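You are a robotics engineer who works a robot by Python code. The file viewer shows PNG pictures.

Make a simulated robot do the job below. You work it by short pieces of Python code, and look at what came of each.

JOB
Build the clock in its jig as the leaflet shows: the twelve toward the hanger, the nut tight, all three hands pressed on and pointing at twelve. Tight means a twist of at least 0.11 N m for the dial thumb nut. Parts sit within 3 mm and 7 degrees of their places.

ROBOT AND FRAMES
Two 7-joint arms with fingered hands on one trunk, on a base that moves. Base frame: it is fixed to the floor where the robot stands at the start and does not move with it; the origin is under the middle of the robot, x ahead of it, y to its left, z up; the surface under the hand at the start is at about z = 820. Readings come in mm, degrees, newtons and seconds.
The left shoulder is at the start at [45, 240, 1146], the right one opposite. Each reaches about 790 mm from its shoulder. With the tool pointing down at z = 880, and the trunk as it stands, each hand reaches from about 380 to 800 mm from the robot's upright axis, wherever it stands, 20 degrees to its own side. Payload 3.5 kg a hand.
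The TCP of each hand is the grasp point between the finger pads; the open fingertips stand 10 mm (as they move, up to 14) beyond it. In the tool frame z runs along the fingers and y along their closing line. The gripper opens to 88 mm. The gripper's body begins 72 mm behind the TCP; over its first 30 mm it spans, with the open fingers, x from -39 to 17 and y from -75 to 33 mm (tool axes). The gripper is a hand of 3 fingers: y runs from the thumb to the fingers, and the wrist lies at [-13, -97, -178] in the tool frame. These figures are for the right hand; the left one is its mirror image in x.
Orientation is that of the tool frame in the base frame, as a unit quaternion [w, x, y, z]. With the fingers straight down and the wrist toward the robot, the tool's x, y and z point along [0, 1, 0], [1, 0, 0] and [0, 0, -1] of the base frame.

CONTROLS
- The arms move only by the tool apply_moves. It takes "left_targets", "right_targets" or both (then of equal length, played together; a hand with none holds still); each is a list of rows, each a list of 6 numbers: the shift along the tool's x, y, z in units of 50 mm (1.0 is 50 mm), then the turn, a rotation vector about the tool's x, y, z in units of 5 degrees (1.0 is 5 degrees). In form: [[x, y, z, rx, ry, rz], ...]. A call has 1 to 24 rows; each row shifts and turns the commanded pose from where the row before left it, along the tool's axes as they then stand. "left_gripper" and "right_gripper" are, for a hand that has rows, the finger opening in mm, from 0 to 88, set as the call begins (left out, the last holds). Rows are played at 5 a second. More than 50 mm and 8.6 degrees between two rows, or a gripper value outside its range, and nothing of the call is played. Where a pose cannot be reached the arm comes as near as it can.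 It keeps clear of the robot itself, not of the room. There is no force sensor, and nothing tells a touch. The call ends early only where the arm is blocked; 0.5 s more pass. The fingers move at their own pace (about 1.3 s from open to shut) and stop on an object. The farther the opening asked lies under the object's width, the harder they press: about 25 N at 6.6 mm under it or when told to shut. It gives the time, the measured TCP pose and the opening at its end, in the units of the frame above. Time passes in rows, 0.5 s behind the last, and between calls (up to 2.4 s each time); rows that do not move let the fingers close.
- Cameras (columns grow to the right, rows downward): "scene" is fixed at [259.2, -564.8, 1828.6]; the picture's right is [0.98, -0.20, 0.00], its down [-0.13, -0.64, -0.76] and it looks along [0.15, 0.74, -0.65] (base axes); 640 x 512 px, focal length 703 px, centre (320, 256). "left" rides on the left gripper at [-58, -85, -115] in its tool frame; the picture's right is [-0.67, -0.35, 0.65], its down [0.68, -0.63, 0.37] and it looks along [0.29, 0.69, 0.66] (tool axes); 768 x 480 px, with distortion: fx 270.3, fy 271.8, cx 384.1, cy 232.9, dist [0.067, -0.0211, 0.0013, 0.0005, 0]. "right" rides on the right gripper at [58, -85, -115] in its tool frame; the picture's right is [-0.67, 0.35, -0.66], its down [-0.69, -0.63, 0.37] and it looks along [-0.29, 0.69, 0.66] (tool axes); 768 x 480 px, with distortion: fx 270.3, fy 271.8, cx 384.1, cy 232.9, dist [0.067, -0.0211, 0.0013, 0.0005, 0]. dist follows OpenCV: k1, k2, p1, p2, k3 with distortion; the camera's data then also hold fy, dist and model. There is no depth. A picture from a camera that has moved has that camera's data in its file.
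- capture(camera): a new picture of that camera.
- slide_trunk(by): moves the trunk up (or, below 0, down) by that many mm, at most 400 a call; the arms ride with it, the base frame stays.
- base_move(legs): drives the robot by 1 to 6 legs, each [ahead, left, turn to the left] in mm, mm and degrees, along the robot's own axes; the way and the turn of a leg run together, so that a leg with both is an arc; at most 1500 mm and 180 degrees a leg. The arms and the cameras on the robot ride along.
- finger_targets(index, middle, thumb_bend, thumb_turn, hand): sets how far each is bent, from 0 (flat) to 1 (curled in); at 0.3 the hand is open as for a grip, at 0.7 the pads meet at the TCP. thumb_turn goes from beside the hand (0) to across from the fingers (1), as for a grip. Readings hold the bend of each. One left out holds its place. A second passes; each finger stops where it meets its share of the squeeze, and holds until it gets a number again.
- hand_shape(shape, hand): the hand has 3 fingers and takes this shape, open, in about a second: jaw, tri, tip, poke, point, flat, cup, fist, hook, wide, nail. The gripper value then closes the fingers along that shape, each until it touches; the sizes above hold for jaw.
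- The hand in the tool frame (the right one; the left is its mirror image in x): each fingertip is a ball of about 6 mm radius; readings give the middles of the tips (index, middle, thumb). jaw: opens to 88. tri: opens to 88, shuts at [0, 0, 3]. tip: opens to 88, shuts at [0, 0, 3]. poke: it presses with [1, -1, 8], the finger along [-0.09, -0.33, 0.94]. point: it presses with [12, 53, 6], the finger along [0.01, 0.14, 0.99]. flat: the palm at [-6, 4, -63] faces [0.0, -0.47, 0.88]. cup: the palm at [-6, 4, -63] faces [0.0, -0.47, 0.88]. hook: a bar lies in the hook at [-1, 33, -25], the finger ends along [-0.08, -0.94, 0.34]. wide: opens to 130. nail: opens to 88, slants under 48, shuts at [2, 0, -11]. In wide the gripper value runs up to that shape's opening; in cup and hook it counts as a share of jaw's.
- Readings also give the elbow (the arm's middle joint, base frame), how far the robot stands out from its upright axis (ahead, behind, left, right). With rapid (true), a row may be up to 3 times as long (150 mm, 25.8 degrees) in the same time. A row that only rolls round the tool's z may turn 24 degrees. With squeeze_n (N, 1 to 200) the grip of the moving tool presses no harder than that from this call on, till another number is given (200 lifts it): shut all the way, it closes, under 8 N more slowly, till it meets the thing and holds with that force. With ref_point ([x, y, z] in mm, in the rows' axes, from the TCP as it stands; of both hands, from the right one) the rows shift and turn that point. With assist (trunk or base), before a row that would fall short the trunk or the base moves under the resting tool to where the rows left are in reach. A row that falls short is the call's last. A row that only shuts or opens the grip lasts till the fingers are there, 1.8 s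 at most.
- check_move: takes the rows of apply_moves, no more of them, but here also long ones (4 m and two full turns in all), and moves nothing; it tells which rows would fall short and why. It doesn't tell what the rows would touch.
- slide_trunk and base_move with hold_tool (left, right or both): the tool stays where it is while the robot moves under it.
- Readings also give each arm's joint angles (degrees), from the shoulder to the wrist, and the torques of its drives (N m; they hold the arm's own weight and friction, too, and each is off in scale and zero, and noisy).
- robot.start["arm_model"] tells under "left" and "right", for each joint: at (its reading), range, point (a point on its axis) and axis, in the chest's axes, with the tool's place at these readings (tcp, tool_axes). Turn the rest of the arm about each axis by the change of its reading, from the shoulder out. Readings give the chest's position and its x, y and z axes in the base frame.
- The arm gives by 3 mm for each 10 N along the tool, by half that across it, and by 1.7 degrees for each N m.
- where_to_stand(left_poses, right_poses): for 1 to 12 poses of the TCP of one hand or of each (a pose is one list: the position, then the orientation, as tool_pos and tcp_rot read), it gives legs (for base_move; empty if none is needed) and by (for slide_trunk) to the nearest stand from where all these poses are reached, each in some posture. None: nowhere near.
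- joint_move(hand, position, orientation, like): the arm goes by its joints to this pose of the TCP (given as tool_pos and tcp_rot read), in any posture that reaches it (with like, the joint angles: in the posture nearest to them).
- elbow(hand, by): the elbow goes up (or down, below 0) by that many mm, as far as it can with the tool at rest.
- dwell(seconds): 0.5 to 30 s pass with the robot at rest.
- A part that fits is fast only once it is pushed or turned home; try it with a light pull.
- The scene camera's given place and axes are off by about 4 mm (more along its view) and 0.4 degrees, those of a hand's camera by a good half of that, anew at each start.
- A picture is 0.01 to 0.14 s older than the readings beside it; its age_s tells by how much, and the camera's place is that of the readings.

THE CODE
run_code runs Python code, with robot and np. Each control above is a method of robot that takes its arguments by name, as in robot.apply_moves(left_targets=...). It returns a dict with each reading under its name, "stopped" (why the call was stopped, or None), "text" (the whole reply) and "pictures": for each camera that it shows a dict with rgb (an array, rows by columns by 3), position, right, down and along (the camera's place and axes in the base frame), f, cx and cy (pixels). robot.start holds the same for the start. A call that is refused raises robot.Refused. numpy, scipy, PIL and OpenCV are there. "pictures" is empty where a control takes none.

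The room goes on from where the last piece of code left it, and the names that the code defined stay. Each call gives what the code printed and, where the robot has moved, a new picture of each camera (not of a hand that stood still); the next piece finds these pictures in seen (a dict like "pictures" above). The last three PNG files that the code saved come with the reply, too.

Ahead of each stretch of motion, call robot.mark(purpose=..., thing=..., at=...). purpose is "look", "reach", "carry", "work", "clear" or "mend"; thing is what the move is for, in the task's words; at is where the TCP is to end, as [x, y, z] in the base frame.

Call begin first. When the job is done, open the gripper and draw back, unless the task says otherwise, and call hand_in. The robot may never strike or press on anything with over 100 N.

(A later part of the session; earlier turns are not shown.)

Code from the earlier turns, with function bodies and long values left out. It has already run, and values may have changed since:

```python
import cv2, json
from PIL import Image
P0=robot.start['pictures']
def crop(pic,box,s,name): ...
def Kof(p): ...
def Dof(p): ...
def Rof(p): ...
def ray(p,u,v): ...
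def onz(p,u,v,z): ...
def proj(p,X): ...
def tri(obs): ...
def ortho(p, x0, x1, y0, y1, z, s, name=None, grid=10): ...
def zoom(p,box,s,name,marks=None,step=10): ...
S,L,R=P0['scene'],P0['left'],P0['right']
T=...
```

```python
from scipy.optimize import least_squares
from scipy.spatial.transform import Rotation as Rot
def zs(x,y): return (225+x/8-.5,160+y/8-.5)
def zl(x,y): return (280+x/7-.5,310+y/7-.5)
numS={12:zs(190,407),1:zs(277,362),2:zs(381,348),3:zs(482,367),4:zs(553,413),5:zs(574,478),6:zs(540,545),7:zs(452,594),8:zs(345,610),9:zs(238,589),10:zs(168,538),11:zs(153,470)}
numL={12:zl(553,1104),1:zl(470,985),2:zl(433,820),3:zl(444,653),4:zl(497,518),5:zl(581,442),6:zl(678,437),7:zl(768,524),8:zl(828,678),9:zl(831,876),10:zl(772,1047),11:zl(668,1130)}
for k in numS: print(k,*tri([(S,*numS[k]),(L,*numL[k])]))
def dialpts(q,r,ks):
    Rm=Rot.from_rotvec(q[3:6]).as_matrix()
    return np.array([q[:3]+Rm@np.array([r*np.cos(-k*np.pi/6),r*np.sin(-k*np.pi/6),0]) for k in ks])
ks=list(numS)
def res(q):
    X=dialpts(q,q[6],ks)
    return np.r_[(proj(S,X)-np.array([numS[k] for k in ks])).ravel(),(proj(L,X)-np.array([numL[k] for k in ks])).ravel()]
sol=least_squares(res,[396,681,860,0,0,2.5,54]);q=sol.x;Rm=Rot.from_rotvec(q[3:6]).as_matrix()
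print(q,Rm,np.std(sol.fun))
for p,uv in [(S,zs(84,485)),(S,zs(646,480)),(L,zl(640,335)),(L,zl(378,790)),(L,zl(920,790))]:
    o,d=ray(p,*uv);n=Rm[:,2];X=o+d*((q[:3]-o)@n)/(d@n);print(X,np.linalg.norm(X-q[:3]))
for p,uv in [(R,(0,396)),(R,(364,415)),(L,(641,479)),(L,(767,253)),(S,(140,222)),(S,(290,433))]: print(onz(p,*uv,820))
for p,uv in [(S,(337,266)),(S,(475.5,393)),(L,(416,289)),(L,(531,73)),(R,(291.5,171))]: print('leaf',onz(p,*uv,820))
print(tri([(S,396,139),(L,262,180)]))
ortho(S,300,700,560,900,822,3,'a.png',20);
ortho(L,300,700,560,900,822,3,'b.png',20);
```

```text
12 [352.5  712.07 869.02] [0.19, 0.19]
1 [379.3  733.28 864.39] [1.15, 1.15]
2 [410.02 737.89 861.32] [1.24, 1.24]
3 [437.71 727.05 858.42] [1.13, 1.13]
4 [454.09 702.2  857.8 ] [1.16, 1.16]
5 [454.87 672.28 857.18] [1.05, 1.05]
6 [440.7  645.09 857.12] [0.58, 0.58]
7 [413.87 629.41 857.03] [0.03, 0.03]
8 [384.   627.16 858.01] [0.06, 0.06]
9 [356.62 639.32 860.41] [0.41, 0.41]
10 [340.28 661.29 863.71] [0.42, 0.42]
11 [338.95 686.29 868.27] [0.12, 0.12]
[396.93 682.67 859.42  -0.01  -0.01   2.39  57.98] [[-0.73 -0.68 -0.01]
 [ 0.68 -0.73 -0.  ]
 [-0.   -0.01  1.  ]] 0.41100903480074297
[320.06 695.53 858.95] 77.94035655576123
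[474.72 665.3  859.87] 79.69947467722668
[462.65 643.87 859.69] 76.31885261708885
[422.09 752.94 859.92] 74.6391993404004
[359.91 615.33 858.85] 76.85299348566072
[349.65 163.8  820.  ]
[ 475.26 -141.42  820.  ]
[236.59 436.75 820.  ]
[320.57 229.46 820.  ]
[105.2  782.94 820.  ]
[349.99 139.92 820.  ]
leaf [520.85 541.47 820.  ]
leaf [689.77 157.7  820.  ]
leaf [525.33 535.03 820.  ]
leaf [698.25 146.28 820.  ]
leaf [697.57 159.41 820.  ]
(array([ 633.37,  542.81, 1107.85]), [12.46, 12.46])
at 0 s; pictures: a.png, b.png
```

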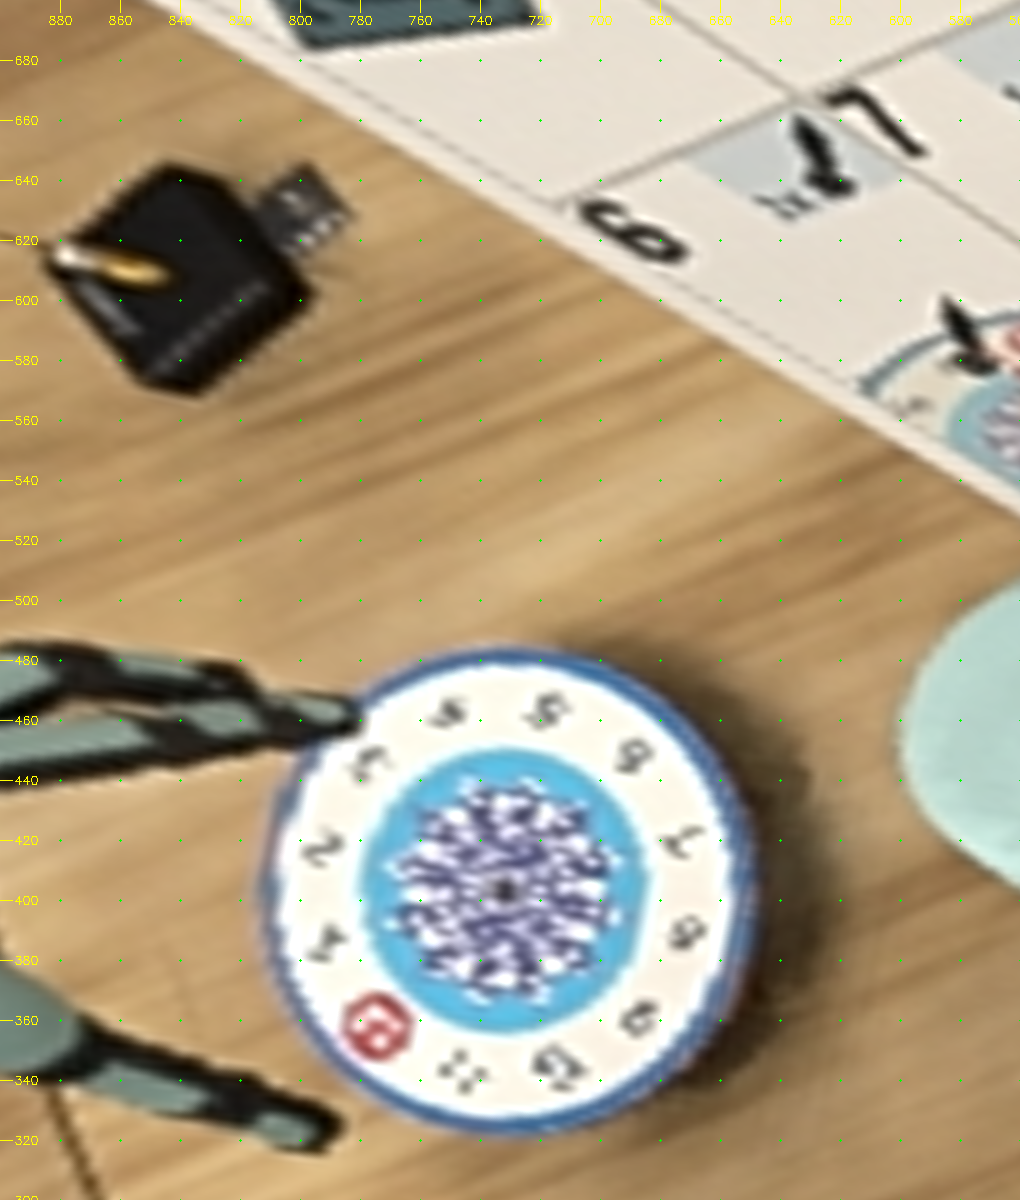

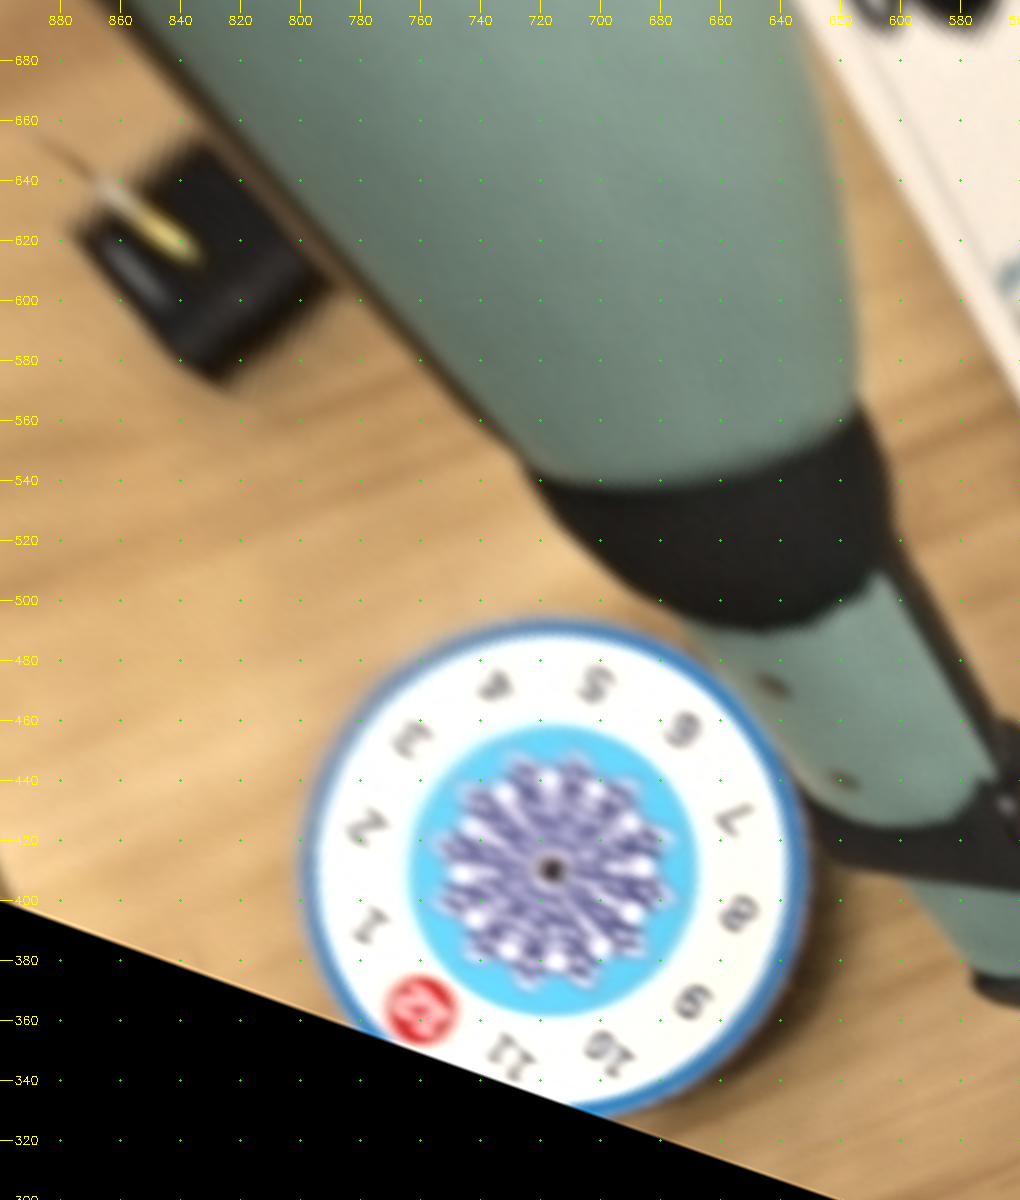

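```python
TH=np.radians(22.2)
E1=np.array([np.cos(TH),np.sin(TH),0]);E2=np.array([-np.sin(TH),np.cos(TH),0]);EZ=np.array([0,0,1.])
def B(a,b,z): return a*E1+b*E2+z*EZ
def toB(p): p=np.array(p,float); return np.array([p@E1,p@E2,p[2]])
def q2R(q): return Rot.from_quat([q[1],q[2],q[3],q[0]]).as_matrix()
def R2q(Rm): x,y,z,w=Rot.from_matrix(Rm).as_quat(); return [w,x,y,z]
def Rz(d): return Rot.from_euler('z',d,degrees=True).as_matrix()
def Rx(d): return Rot.from_euler('x',d,degrees=True).as_matrix()
def Ry(d): return Rot.from_euler('y',d,degrees=True).as_matrix()
RD=np.array([[0,1,0],[1,0,0],[0,0,-1.]])
def down(yaw): return Rz(yaw)@RD
def pose7(p,Rm): return [float(v) for v in list(p)+list(R2q(Rm))]
for n,uv,z in [('leg',(203,432),0),('blk',(150,425),0),('blk r',(187,470),0),('blk150',(150,425),150),('blk r150',(187,470),150),('blk300',(150,425),300),('blk r300',(187,470),300),('leg2',(108,212),0)]:
    X=onz(S,*uv,z);print(n,X,toB(X))
def planeview(p,O,U,V,u0,u1,v0,v1,s,name=None,grid=10):
    W=int((u1-u0)*s);H=int((v1-v0)*s)
    us=u0+(np.arange(W)+.5)/s;vs=v0+(np.arange(H)+.5)/s
    VV,UU=np.meshgrid(vs,us,indexing='ij')
    X=np.array(O)+UU.reshape(-1,1)*U+VV.reshape(-1,1)*V
    uv=proj(p,X)
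    im=cv2.remap(p['rgb'],uv[:,0].reshape(H,W).astype(np.float32),uv[:,1].reshape(H,W).astype(np.float32),cv2.INTER_CUBIC)
    o=im.copy()
    if grid:
        for u in np.arange(np.ceil(u0/grid)*grid,u1,grid):
            c=int((u-u0)*s);cv2.putText(o,'%g'%u,(c-10,14),0,0.4,(255,255,0),1)
            for v in np.arange(np.ceil(v0/grid)*grid,v1,grid): cv2.circle(o,(c,int((v-v0)*s)),1,(0,255,0),-1)
        for v in np.arange(np.ceil(v0/grid)*grid,v1,grid): cv2.putText(o,'%g'%v,(2,int((v-v0)*s)+4),0,0.4,(255,255,0),1)
    if name: Image.fromarray(o).save(name)
    return o
st=robot.start
Rl=q2R(st['left_tcp_rot']);pl=np.array(st['left_tool_pos'])
planeview(S,pl,Rl[:,1],Rl[:,2],-170,90,-220,30,4,'a.png');
zoom(S,(0,150,260,512),3,'b.png',step=50);
print(robot.where_to_stand(left_poses=[pose7([599,814,835],down(-47))]))
print(robot.where_to_stand(left_poses=[pose7([599,814,835],down(43))]))
print(robot.where_to_stand(left_poses=[pose7([599,814,835],down(-47)),pose7([428,372,840],down(22))]))
print(robot.where_to_stand(left_poses=[pose7([599,814,835],down(43)),pose7([428,372,840],down(112))]))
```

```text
leg [161.36 769.78   0.  ] [440.25 651.74   0.  ]
blk [  1.6  828.53   0.  ] [314.54 766.51   0.  ]
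blk r [105.25 645.76   0.  ] [341.44 558.12   0.  ]
blk150 [ 22.73 714.24 150.  ] [290.92 652.7  150.  ]
blk r150 [117.88 546.46 150.  ] [315.61 461.41 150.  ]
blk300 [ 43.86 599.94 300.  ] [267.3 538.9 300. ]
blk r300 [130.5  447.16 300.  ] [289.78 364.7  300.  ]
leg2 [-153.98 1976.83    0.  ] [ 604.36 1888.46    0.  ]
{'stopped': None, 'text': 'legs: [[150.0, 300.0, 0.0]]\nby: -100.0', 'legs': [[150.0, 300.0, 0.0]], 'by': -100.0, 'pictures': {}}
{'stopped': None, 'text': 'legs: [[150.0, 150.0, 0.0]]\nby: -100.0', 'legs': [[150.0, 150.0, 0.0]], 'by': -100.0, 'pictures': {}}
{'stopped': None, 'text': 'legs: [[75.0, 375.0, 0.0], [0.0, 0.0, -15.0]]\nby: -100.0', 'legs': [[75.0, 375.0, 0.0], [0.0, 0.0, -15.0]], 'by': -100.0, 'pictures': {}}
{'stopped': None, 'text': 'legs: [[150.0, 225.0, 0.0]]\nby: 0.0', 'legs': [[150.0, 225.0, 0.0]], 'by': 0.0, 'pictures': {}}
at 0 s; pictures: scene, a.png, b.png
```

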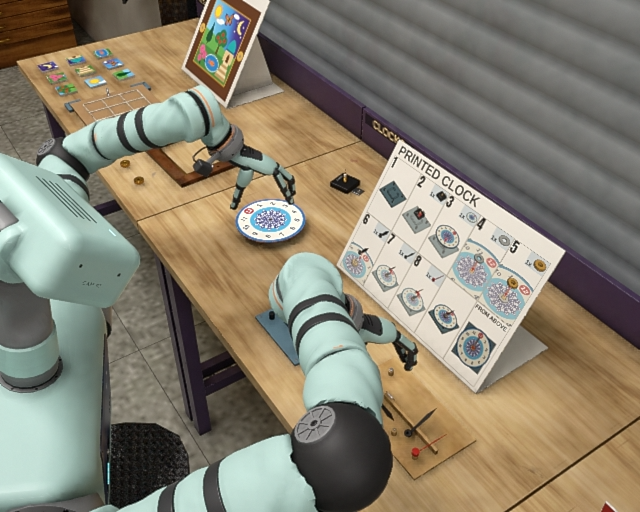

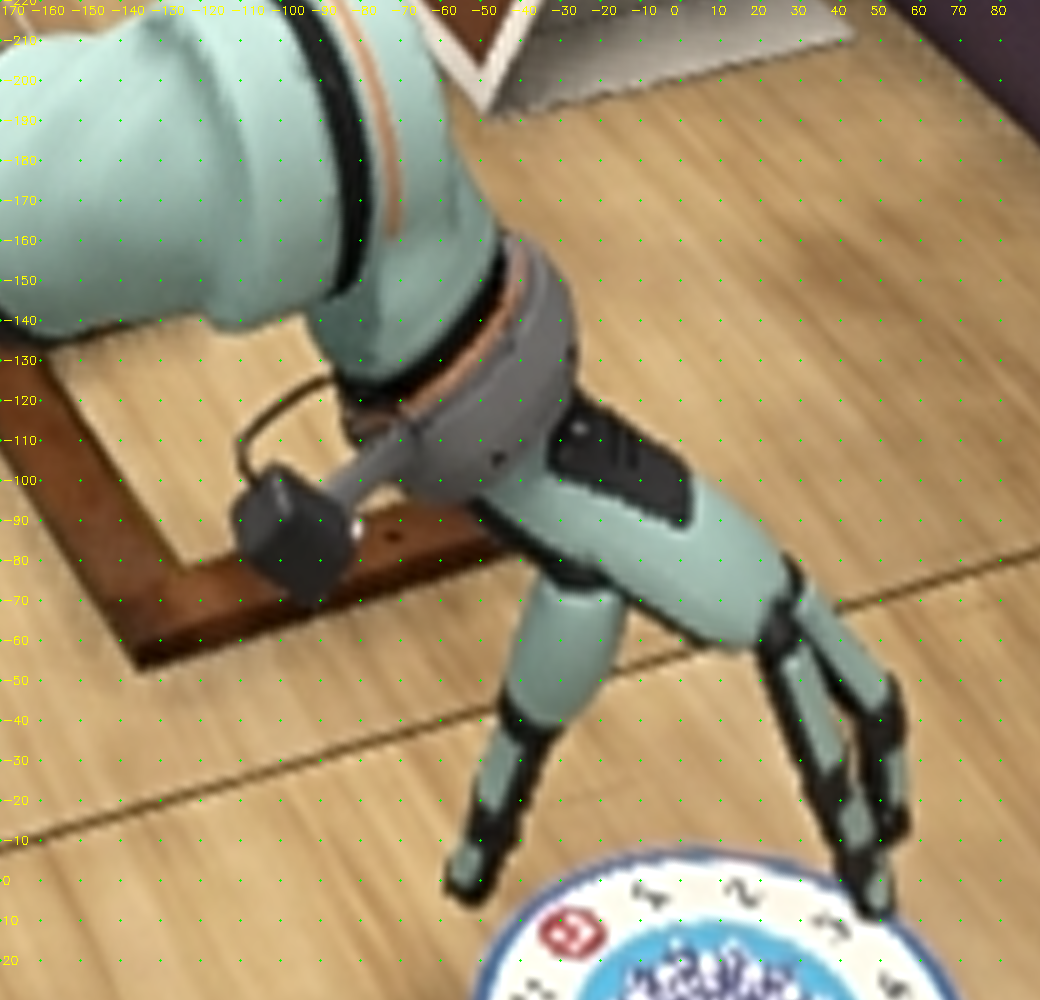

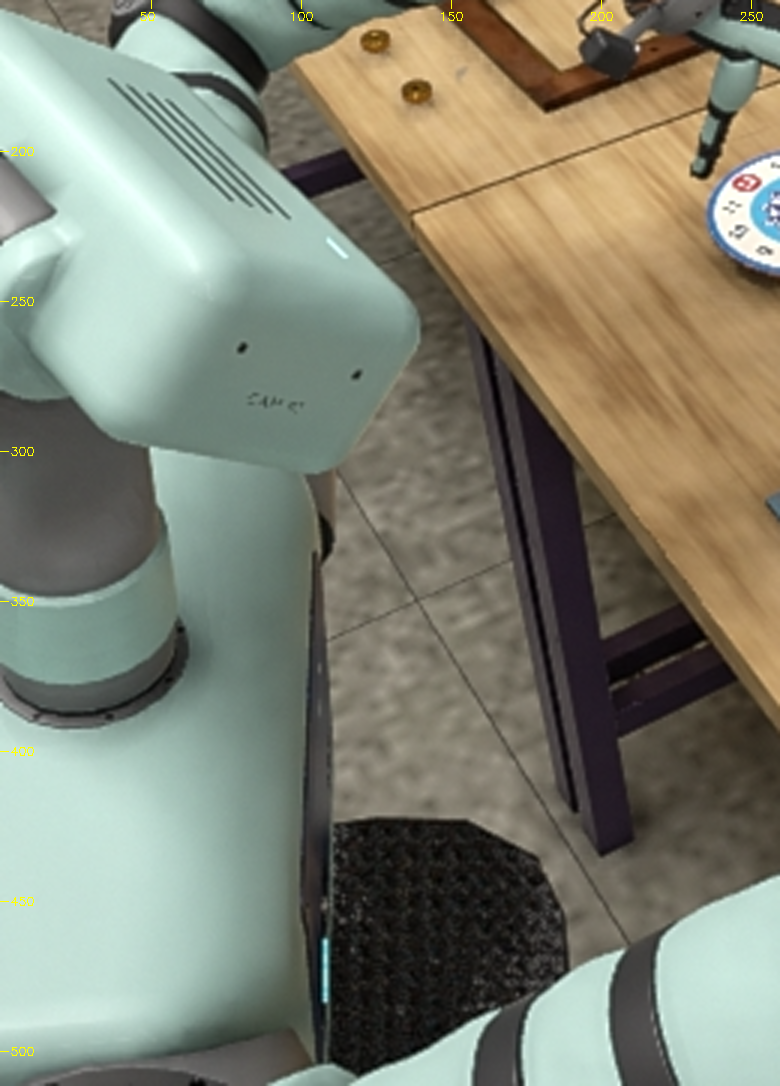

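```python
zoom(S,(90,400,230,512),8,'a.png');
zoom(L,(600,330,768,480),6,'b.png');
zoom(R,(0,380,200,480),6,'c.png');
for p,uv in [(L,(670,478)),(L,(767,479)),(L,(700,400)),(R,(10,455)),(R,(45,475))]:
    for z in (0,200,450): print(uv,z,onz(p,*uv,z),toB(onz(p,*uv,z)))
pts=[(111,423),(133,422),(156,423),(179,436),(188,456),(189,472)]
for z in (0,200,450,600):
    X=np.array([onz(S,*uv,z) for uv in pts])[:,:2]
    A=np.c_[2*X,np.ones(len(X))];c=np.linalg.lstsq(A,(X**2).sum(1),rcond=None)[0];print(z,c[:2],np.sqrt(c[2]+c[:2]@c[:2]),toB([c[0],c[1],z]))
```

```text
(670, 478) 0 [134.71 516.91   0.  ] [320.04 427.69   0.  ]
(670, 478) 200 [158.01 492.62 200.  ] [332.42 396.4  200.  ]
(670, 478) 450 [187.12 462.25 450.  ] [347.91 357.28 450.  ]
(767, 479) 0 [ 62.2  348.01   0.  ] [189.08 298.72   0.  ]
(767, 479) 200 [ 97.51 351.71 200.  ] [223.17 288.79 200.  ]
(767, 479) 450 [141.64 356.32 450.  ] [265.77 276.39 450.  ]
(700, 400) 0 [233.04 325.68   0.  ] [338.82 213.49   0.  ]
(700, 400) 200 [240.04 333.07 200.  ] [348.1  217.69 200.  ]
(700, 400) 450 [248.8  342.32 450.  ] [359.69 222.93 450.  ]
(10, 455) 0 [206.39 161.61   0.  ] [252.15  71.64   0.  ]
(10, 455) 200 [235.65 153.93 200.  ] [276.34  53.48 200.  ]
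(10, 455) 450 [272.22 144.32 450.  ] [306.58  30.77 450.  ]
(45, 475) 0 [203.65  73.7    0.  ] [216.4   -8.72   0.  ]
(45, 475) 200 [233.38  80.95 200.  ] [246.66 -13.23 200.  ]
(45, 475) 450 [270.53  90.02 450.  ] [284.49 -18.87 450.  ]
0 [-79.24 667.03] 192.7129145393757 [178.66 647.52   0.  ]
200 [-42.22 532.3 ] 171.63526884984694 [162.03 508.79 200.  ]
450 [  4.05 363.89] 145.28821173793273 [141.24 335.38 450.  ]
600 [ 31.81 262.84] 129.47997747078483 [128.76 231.34 600.  ]
at 0 s; pictures: a.png, b.png, c.png
```

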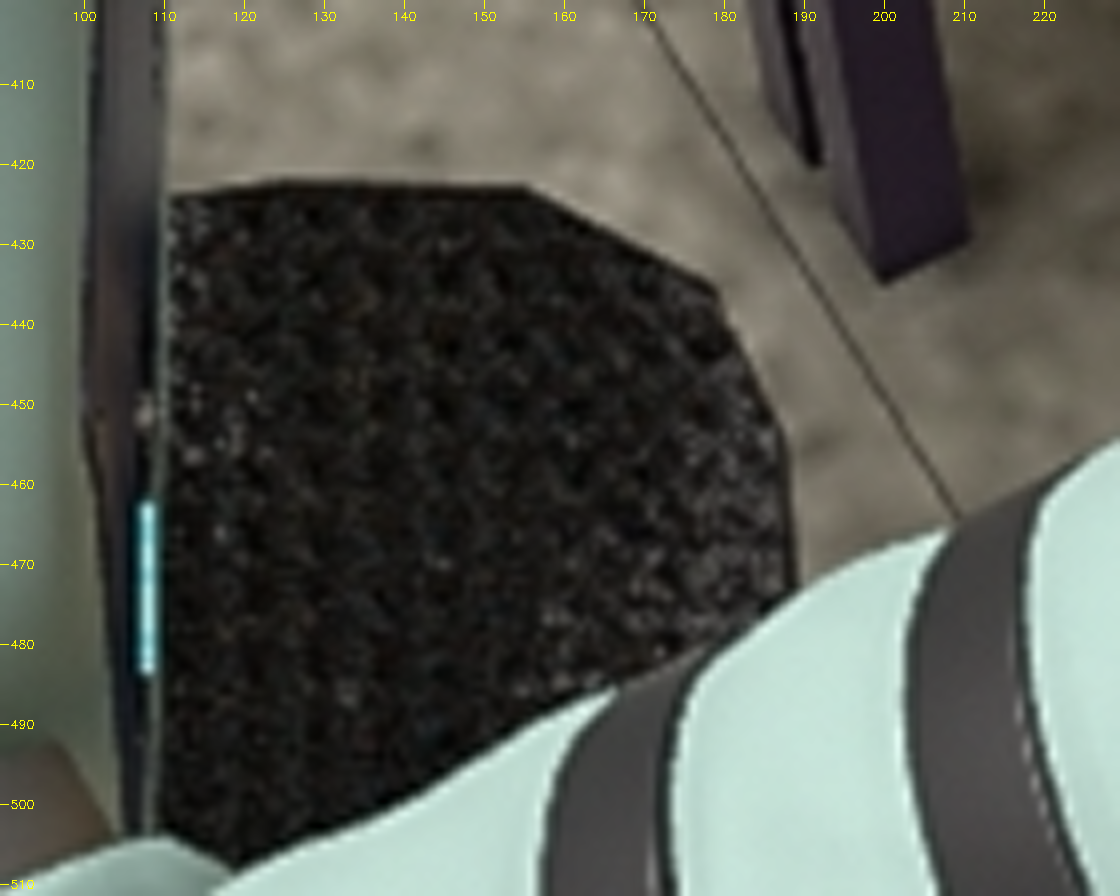

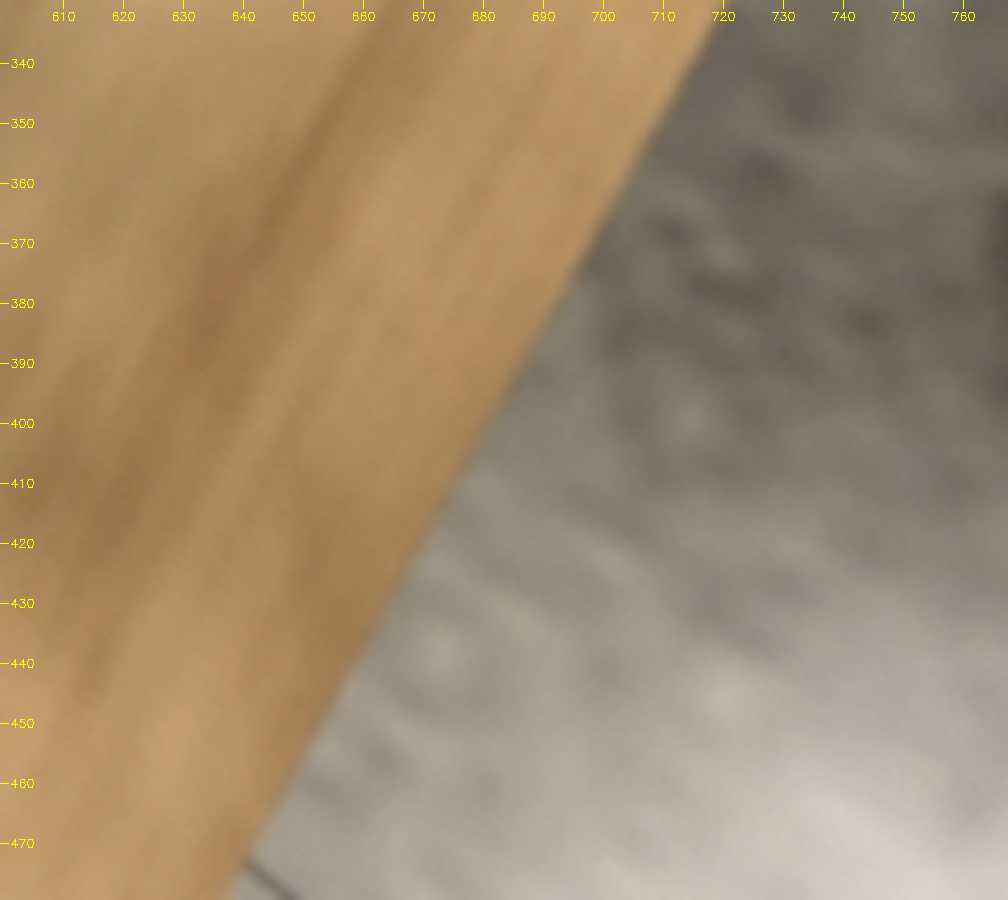

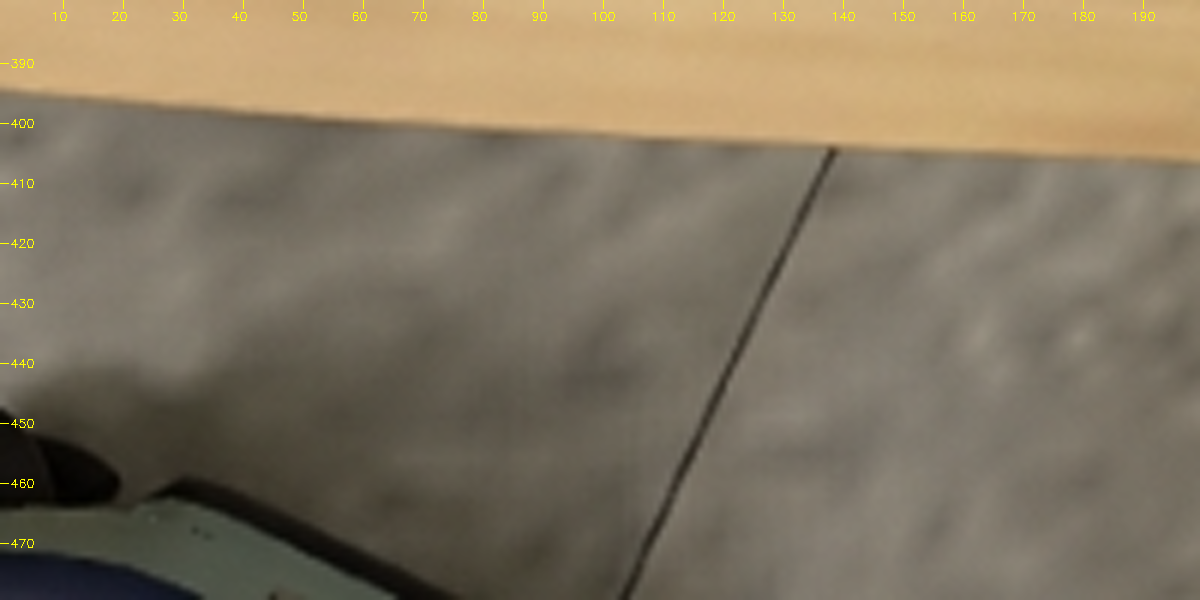

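```python
AM=robot.start['arm_model']
def rodr(a,t):
    K=np.array([[0,-a[2],a[1]],[a[2],0,-a[0]],[-a[1],a[0],0]]);return np.eye(3)+np.sin(t)*K+(1-np.cos(t))*K@K
def ortn(M):
    U,S_,Vt=np.linalg.svd(M);return U@Vt
ARM={h:dict(at=np.array(AM[h]['at']),rng=np.array(AM[h]['range']),pt=np.array(AM[h]['point']),ax=np.array([np.array(a)/np.linalg.norm(a) for a in AM[h]['axis']]),tcp=np.array(AM[h]['tcp']),R=ortn(np.array(AM[h]['tool_axes']).T)) for h in ('left','right')}
def fk(h,q,full=False):
    A=ARM[h];Rm=np.eye(3);t=np.zeros(3);pts=[];axs=[]
    for i in range(7):
        pts.append(Rm@A['pt'][i]+t);axs.append(Rm@A['ax'][i])
        Ri=rodr(A['ax'][i],np.radians(q[i]-A['at'][i]));ti=A['pt'][i]-Ri@A['pt'][i]
        t=Rm@ti+t;Rm=Rm@Ri
    p=Rm@A['tcp']+t;Rt=Rm@A['R']
    return (p,Rt,np.array(pts),np.array(axs)) if full else (p,Rt)
def chest_at(x,y,hd,dz=0):
    C0=ortn(np.array(st['chest axes']).T);c0=np.array(st['chest position'])
    return Rz(hd)@(c0+[0,0,dz])+[x,y,0],Rz(hd)@C0
def ik(h,p,Rt,ch,q0,it=60,wn=0.0):
    c,C=ch;pc=C.T@(np.array(p)-c);Rc=C.T@Rt;q=np.array(q0,float);rng=ARM[h]['rng'];mid=rng.mean(1);half=(rng[:,1]-rng[:,0])/2
    for k in range(it):
        pp,RR,pts,axs=fk(h,q,True)
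        e=np.r_[(pc-pp)/200,Rot.from_matrix(Rc@RR.T).as_rotvec()]
        if np.linalg.norm(e)<1e-4 and (wn==0 or k>15):break
        J=np.r_[np.cross(axs,pp-pts).T/200,axs.T]
        Ji=J.T@np.linalg.inv(J@J.T+1e-3*np.eye(6));dq=Ji@e
        if wn and k<it-10:
            g=-((q-mid)/half)**5;dq+=wn*(np.eye(7)-np.linalg.pinv(J)@J)@g
        dq=np.degrees(dq);m=np.abs(dq).max()
        if m>15:dq*=15/m
        q=np.clip(q+dq,rng[:,0]+2,rng[:,1]-2)
    pp,RR,pts,axs=fk(h,q,True)
    return q,np.linalg.norm(pc-pp),np.degrees(np.linalg.norm(Rot.from_matrix(Rc@RR.T).as_rotvec())),C@pts[3]+c
def interp(p0,R0,p1,R1,n):
    rv=Rot.from_matrix(R0.T@R1).as_rotvec()
    return [(p0+(p1-p0)*t,R0@Rot.from_rotvec(rv*t).as_matrix()) for t in np.arange(1,n+1)/n]
def follow(h,ch,q0,way,verbose=True):
    q=np.array(q0,float);p,Rt=fk(h,q);p=ch[1]@p+ch[0];Rt=ch[1]@Rt;out=[]
    for nm,p1,R1 in way:
        p1=np.array(p1,float);worst=0
        for pp,RR in interp(p,Rt,p1,R1,10):
            q,ep,er,el=ik(h,pp,RR,ch,q,30,0.1);worst=max(worst,ep,er)
        p,Rt=p1,R1;out.append((worst,q))
        if verbose:print('%-10s'%nm,np.round(q),'err %.0f'%worst,'elbowB',np.round(toB(el)))
    return out
qL0=st['left_joint angles'];qR0=st['right_joint angles']
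H=22.2
def rim(a,pitch=20):  # tool z heads along a, pitched down; thumb on top
    return down(a+180)@Rx(90-pitch)
print(rim(0))
for (a,b) in [(60,200),(100,250),(150,300),(180,330)]:
    s=B(a,b,0);ch=chest_at(s[0],s[1],H);print('stand',a,b)
    follow('left',ch,qL0,[('mv43',[599,814,835],down(43)),('jig112',[428,372,840],down(112))])
    follow('left',ch,qL0,[('mv-47',[599,814,835],down(-47)),('jig22',[428,372,840],down(22))])
```

```text
[[-0.   -0.34  0.94]
 [-1.    0.   -0.  ]
 [ 0.   -0.94 -0.34]]
stand 60 200
mv43       [-64. 145.  39.  44. 127. -19.  57.] err 416 elbowB [ 300.  633. 1259.]
jig112     [-64. 145.  82. 110. 162. 162. -78.] err 481 elbowB [ 302.  621. 1277.]
mv-47      [ 81.  30.  -9.   4.  85. -86. -65.] err 137 elbowB [ 426.  499. 1113.]
jig22      [ 168.  145.  111.    4.  162. -162. -125.] err 1072 elbowB [  71.  700. 1056.]
stand 100 250
mv43       [-64. 145.  43.  56.  98. -25.  87.] err 369 elbowB [ 341.  682. 1261.]
jig112     [-55. 145.  55. 111. 121. -75. 170.] err 343 elbowB [ 334.  670. 1291.]
mv-47      [ 79.  26. -13.   7.  91. -85. -62.] err 95 elbowB [ 466.  533. 1100.]
jig22      [ -64.  145.   84.    4.  129. -127. -170.] err 1060 elbowB [ 342.  671. 1278.]
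stand 150 300
mv43       [-64. 145.  48.  69.  82. -35. 108.] err 324 elbowB [ 392.  730. 1263.]
jig112     [-48. 145.  56. 119. 118. -71. 170.] err 357 elbowB [ 374.  714. 1311.]
mv-47      [ 81.  23. -18.   4.  97. -84. -62.] err 47 elbowB [ 519.  561. 1100.]
jig22      [ 168.  145.  141.    4.   88.  -50. -170.] err 1324 elbowB [ 174.  803. 1060.]
stand 180 330
mv43       [-64. 145.  51.  76.  77. -42. 118.] err 304 elbowB [ 422.  759. 1264.]
jig112     [-43. 145.  57. 123. 116. -68. 170.] err 374 elbowB [ 395.  740. 1325.]
mv-47      [ 74.  24. -23.  19. 100. -85. -51.] err 17 elbowB [ 540.  605. 1068.]
jig22      [  40.  -14.  -57.   95.   36. -137.  116.] err 0 elbowB [384. 453. 903.]
at 0 s; pictures: none, as the robot has not moved
```

```python
def rodrN(a,t):
    K=np.array([[0,-a[2],a[1]],[a[2],0,-a[0]],[-a[1],a[0],0]]);return np.eye(3)+np.sin(t)[:,None,None]*K+(1-np.cos(t))[:,None,None]*(K@K)
def fkN(h,Q):
    A=ARM[h];n=len(Q);Rm=np.tile(np.eye(3),(n,1,1));t=np.zeros((n,3));pts=[];axs=[]
    for i in range(7):
        pts.append(Rm@A['pt'][i]+t);axs.append(Rm@A['ax'][i])
        Ri=rodrN(A['ax'][i],np.radians(Q[:,i]-A['at'][i]));ti=A['pt'][i]-Ri@A['pt'][i]
        t=np.einsum('nij,nj->ni',Rm,ti)+t;Rm=Rm@Ri
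    return Rm@A['tcp']+t,Rm@A['R'],np.stack(pts,1),np.stack(axs,1)
def ikN(h,p,Rt,ch,Q=None,n=150,it=50,seed=0):
    c,C=ch;pc=C.T@(np.array(p,float)-c);Rc=C.T@Rt;rng=ARM[h]['rng']
    if Q is None: Q=np.random.default_rng(seed).uniform(rng[:,0],rng[:,1],(n,7))
    Q=np.array(Q,float)
    for k in range(it):
        pp,RR,pts,axs=fkN(h,Q)
        e=np.c_[(pc-pp)/250,Rot.from_matrix(Rc@RR.transpose(0,2,1)).as_rotvec()]
        J=np.concatenate([np.cross(axs,pp[:,None]-pts)/250,axs],2).transpose(0,2,1)
        dq=np.degrees((J.transpose(0,2,1)@np.linalg.solve(J@J.transpose(0,2,1)+2e-3*np.eye(6),e[:,:,None]))[:,:,0])
        m=np.abs(dq).max(1,keepdims=True);dq*=np.minimum(1,20/np.maximum(m,1e-9))
        Q=np.clip(Q+dq,rng[:,0]+2,rng[:,1]-2)
    pp,RR,pts,axs=fkN(h,Q)
    err=np.linalg.norm(pc-pp,axis=1)+np.degrees(np.linalg.norm(Rot.from_matrix(Rc@RR.transpose(0,2,1)).as_rotvec(),axis=1))
    return Q,err,pts@C.T+c
def sols(h,p,Rt,ch,nm='',k=3,fam=None):
    Q,err,pts=ikN(h,p,Rt,ch);ok=err<1
    if fam is not None: ok&=fam(Q)
    if not ok.any(): print('%-9s'%nm,'none',round(err.min()));return
    Q=Q[ok];pts=pts[ok];rng=ARM[h]['rng']
    mar=np.minimum(Q-rng[:,0],rng[:,1]-Q).min(1)
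    for sg in (-1,1):
        m=np.where(np.sign(Q[:,5])==sg)[0]
        if len(m):
            i=m[np.argmax(mar[m])];print('%-9s'%nm,len(m),np.round(Q[i]).astype(int),'mar %.0f'%mar[i],'elB',np.round(toB(pts[i,3])).astype(int),'elz %.0f..%.0f'%(pts[m,3,2].min(),pts[m,3,2].max()))
JIG=np.array([428,372,840.]);DIAL=np.array([397,682,858.])
def hv(a): return np.array([np.cos(np.radians(a)),np.sin(np.radians(a)),0])
for (a,b) in [(40,200),(100,250),(180,400)]:
    s=B(a,b,0);ch=chest_at(s[0],s[1],H);print('stand',a,b)
    for y in (43,-47): sols('left',[599,814,835],down(y),ch,'mv%d'%y)
    for y in (112,22,-68): sols('left',JIG,down(y),ch,'jig%d'%y)
    for ap in (-90,-70,0): 
        sols('left',DIAL-65*hv(H+ap+115),rim(H+ap+115),ch,'dpick%d'%ap);sols('left',JIG-65*hv(H+ap),rim(H+ap),ch,'dput%d'%ap)
```

```text
stand 40 200
mv43      none 79
mv-47     none 142
jig112    6 [  83    0  -71   50  124 -158 -139] mar 6 elB [ 382  332 1062] elz 1057..1161
jig112    30 [  98    1  -99   50 -136  127  -67] mar 24 elB [ 391  318 1123] elz 1057..1182
jig22     41 [  71   26  -72   98   62 -104  119] mar 46 elB [ 387  478 1034] elz 889..1277
jig22     37 [ 113   21 -120   98 -142   62  -74] mar 22 elB [ 408  394 1224] elz 888..1253
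jig-68    42 [ 64  29 -55  81 104 -74 -17] mar 52 elB [ 372  505 1014] elz 920..1242
jig-68    30 [  69   32  -63   81 -109   67  124] mar 48 elB [ 381  511 1038] elz 922..1242
dpick-90  23 [  26   12  -10  112   37 -126  -96] mar 32 elB [219 482 869] elz 861..1269
dpick-90  26 [ 26  14 -12 112 130 127  -2] mar 32 elB [223 495 873] elz 862..1269
dput-90   25 [  88   51 -103   93  129  -37  137] mar 35 elB [ 380  576 1147] elz 889..1238
dput-90   41 [  58   46  -59   93 -111   70  -62] mar 51 elB [ 336  596 1027] elz 886..1224
dpick-70  25 [  71   47  -75  100   81 -113  -27] mar 44 elB [ 365  581 1074] elz 881..1235
dpick-70  40 [ 36   9 -16  99 113 138   9] mar 26 elB [265 459 890] elz 881..1263
dput-70   22 [ 104   47 -127  109   57  -10 -136] mar 20 elB [ 393  539 1212] elz 873..1255
dput-70   49 [  59   52  -67  109 -128   58  -18] mar 35 elB [ 327  617 1041] elz 861..1237
dpick0    none 41
dput0     21 [  53   15  -68  110   61 -129  -49] mar 34 elB [330 453 943] elz 860..1260
dput0     39 [ 42   9 -58 109 133 133  21] mar 31 elB [281 436 900] elz 860..1198
stand 100 250
mv43      none 22
mv-47     none 80
jig112    5 [  90   -4  -82   55  135 -150 -131] mar 14 elB [ 435  351 1083] elz 1067..1182
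jig112    32 [  96   -4  -93   55 -145  136  -63] mar 19 elB [ 438  344 1111] elz 1091..1194
jig22     41 [  72   17  -75  101   67 -116  133] mar 39 elB [ 446  483 1024] elz 883..1283
jig22     29 [ 120    9 -121  101 -138   66  -65] mar 26 elB [ 449  379 1239] elz 898..1276
jig-68    41 [ 75  31 -75  92  99 -55  -5] mar 52 elB [ 454  547 1062] elz 903..1264
jig-68    33 [  61   24  -56   91 -129   75  135] mar 35 elB [423 536 993] elz 901..1264
dpick-90  22 [  18    2  -16  121   29 -133  -93] mar 23 elB [232 483 850] elz 849..1259
dpick-90  26 [ 19   5 -18 122 112 135  -9] mar 22 elB [239 499 852] elz 850..1280
dput-90   20 [ 107   40 -127  105  139   -9  131] mar 20 elB [ 464  553 1214] elz 882..1255
dput-90   42 [  59   45  -66  105 -119   64  -43] mar 39 elB [ 400  639 1026] elz 866..1255
dpick-70  25 [  98   41 -109  110   90  -97   -7] mar 34 elB [ 465  565 1176] elz 866..1258
dpick-70  40 [ 109   35 -123  110 -136   81  127] mar 24 elB [ 468  523 1223] elz 866..1279
dput-70   15 [  94   46 -112  119   50  -32 -121] mar 25 elB [ 455  595 1165] elz 852..1266
dput-70   46 [  74   49  -88  119 -141   50   15] mar 23 elB [ 426  635 1086] elz 850..1250
dpick0    none 3
dput0     21 [  82    9  -93  108   79 -119  -19] mar 32 elB [ 452  426 1054] elz 862..1266
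dput0     41 [ 37  -2 -63 108 116 143  14] mar 21 elB [304 434 883] elz 864..1231
stand 180 400
mv43      48 [ 86  28 -88  54  74 -69 100] mar 51 elB [ 550  668 1105] elz 977..1184
mv43      33 [  94   27 -108   54 -127   59 -109] mar 37 elB [ 555  652 1139] elz 978..1184
mv-47     none 13
jig112    none 177
jig22     14 [  97  -11  -92   77   83 -104  148] mar 12 elB [ 498  463 1107] elz 956..1227
jig22     28 [ 104  -12  -97   77 -152   97  -91] mar 11 elB [ 495  452 1135] elz 1013..1221
jig-68    43 [ 90   7 -88  82  89 -44  17] mar 30 elB [ 540  555 1098] elz 920..1250
jig-68    27 [ 120   -1 -121   81  -30    7  146] mar 22 elB [ 510  480 1220] elz 944..1250
dpick-90  19 [ 110   16 -114  118   91  -94    6] mar 26 elB [ 548  574 1204] elz 854..1285
dpick-90  37 [ 113   15 -117  118 -142   89  133] mar 22 elB [ 543  562 1217] elz 855..1217
dput-90   18 [ 108   18 -116  104   61  -19 -131] mar 31 elB [ 552  586 1192] elz 881..1266
dput-90   42 [  98   22 -107  104 -124   30   22] mar 40 elB [ 556  618 1153] elz 868..1240
dpick-70  18 [  94   15  -97  102  107 -120   17] mar 38 elB [ 551  589 1125] elz 878..1279
dpick-70  33 [ 115    8 -116  102 -123   88  137] mar 31 elB [ 533  528 1216] elz 878..1275
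dput-70   25 [ 107   13 -113  112   46  -43  -83] mar 32 elB [ 548  562 1180] elz 857..1275
dput-70   21 [  96   17 -104  112 -155   53   56] mar 9 elB [ 553  598 1131] elz 859..1271
dpick0    22 [  92  -10  -89   16  134 -132   27] mar 13 elB [ 501  476 1085] elz 1071..1092
dpick0    24 [  92  -10  -88   16 -144  133  110] mar 13 elB [ 501  476 1085] elz 1071..1094
dput0     none 30
at 0 s; pictures: none, as the robot has not moved
```

```python
o,d=ray(S,396,139);X=o+d*(298-o@E2)/(d@E2);print('leaf top L',toB(X))
o,d=ray(S,565,250);X=o+d*(-119-o@E2)/(d@E2);print('leaf top R',toB(X))
LOG=[]
def show(r):
    print('t',r['t'],'stopped',r['stopped'],'base',r['robot x, y, heading'],'chest',r['chest position'])
    for h in ('left','right'):
        if h+'_tool_pos' in r:
            Rm=q2R(r[h+'_tcp_rot'])
            print(h,r[h+'_tool_pos'],'yaw %.1f'%np.degrees(np.arctan2(Rm[1,1],Rm[0,1])),'z',Rm[:,2],'w',r[h+'_gripper_width'],'q',r[h+'_joint angles'],'el',r[h+'_elbow'])
D=B(30,100,0);leg=Rz(-11.1)@D/0.994
robot.mark(purpose='reach',thing='clock movement',at=[599,814,835])
r=robot.base_move(legs=[[float(leg[0]),float(leg[1]),22.2]]);LOG.append(r);print(r['text'])
```

```text
leaf top L [ 818.85  298.   1095.53]
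leaf top R [ 835.97 -119.   1094.12]
t: 2.2
left_tool_pos: [162.6, 636.5, 1092.6]
left_tcp_rot: [0.001, 0.559, 0.829, -0.002]
left_gripper_width: 87.4
left_shape: jaw
left_bend: [0.3, 0.3, 0.3, 0.97]
left_fingertips: [[-4.9, 49.5, 2.3], [8.4, 50.7, 2.8], [0.0, -50.2, 1.5]]
left_joint angles: [-21.1, 84.6, 57.3, 125.3, 118.3, -98.9, 57.1]
left_joint torques: [2.56, 8.76, 4.74, -0.32, -0.15, 0.31, 0.08]
left_elbow: [-190.9, 614.0, 1146.0]
right_tool_pos: [396.6, 330.5, 1061.6]
right_tcp_rot: [0.0, 0.558, 0.83, -0.001]
right_gripper_width: 87.7
right_shape: jaw
right_bend: [0.3, 0.3, 0.3, 0.97]
right_fingertips: [[5.4, 49.0, 2.7], [-9.1, 49.7, 2.7], [0.2, -49.9, 0.5]]
right_joint angles: [123.7, 33.4, -89.8, 104.2, -129.9, 92.8, -107.4]
right_joint torques: [11.53, 5.11, 6.84, -2.68, -0.29, -0.33, 0.07]
right_elbow: [393.7, 12.4, 1309.7]
trunk travel left (down, up): [-225.0, 230.0]
robot x, y, heading: [-9.6, 103.1, 22.2]
stands out: [527.0, 265.0, 608.0, 306.0]
chest position: [2.1, 109.8, 1147.1]
chest axes: [[0.9167, 0.3734, -0.1418], [-0.3776, 0.926, -0.0022], [0.1305, 0.0556, 0.9899]]
at 2 s; pictures: scene, right, left
```

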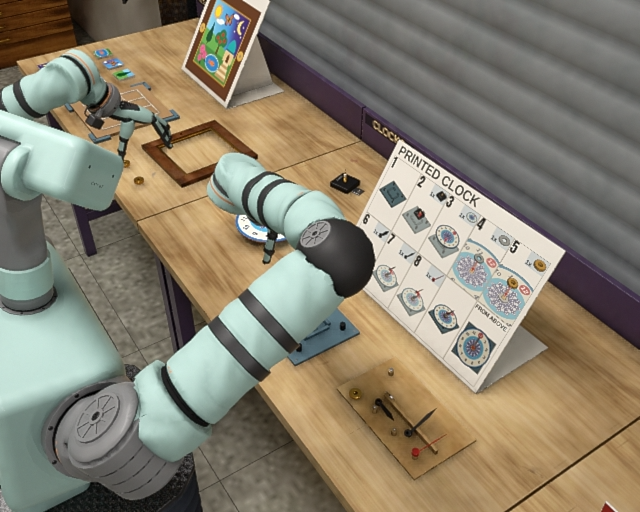

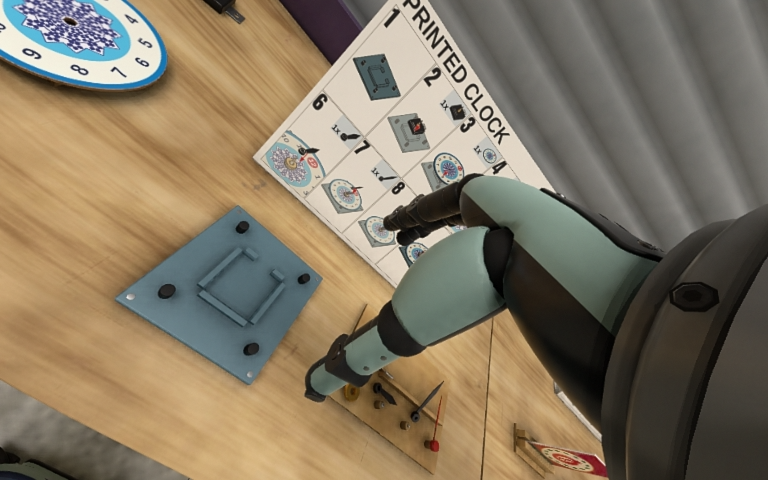

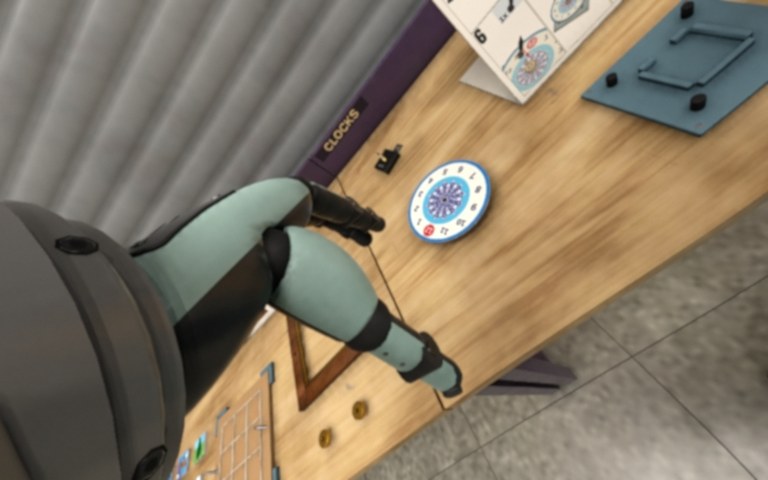

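```python
P1=dict(seen)
a=zoom(P0['scene'],(0,380,260,512),4,None,step=20);b=zoom(P1['scene'],(0,380,260,512),4,None,step=20)
Image.fromarray(np.vstack([a,b])).save('a.png')
for z in (0,200,450,600):
    X=np.array([onz(S,*uv,z) for uv in pts]);print(z,proj(P1['left'],X).round().tolist())
zoom(P1['right'],(100,190,340,400),5,'b.png');
zoom(P1['right'],(0,0,260,110),5,'c.png');
```

```text
0 [[578.0, 490.0], [571.0, 460.0], [567.0, 431.0], [579.0, 404.0], [604.0, 394.0], [626.0, 392.0]]
200 [[628.0, 491.0], [619.0, 457.0], [613.0, 424.0], [627.0, 394.0], [657.0, 382.0], [685.0, 380.0]]
450 [[751.0, 489.0], [737.0, 448.0], [726.0, 407.0], [743.0, 367.0], [786.0, 349.0], [823.0, 342.0]]
600 [[838.0, 447.0], [854.0, 417.0], [852.0, 374.0], [868.0, 324.0], [886.0, 293.0], [853.0, 277.0]]
at 2 s; pictures: a.png, b.png, c.png
```

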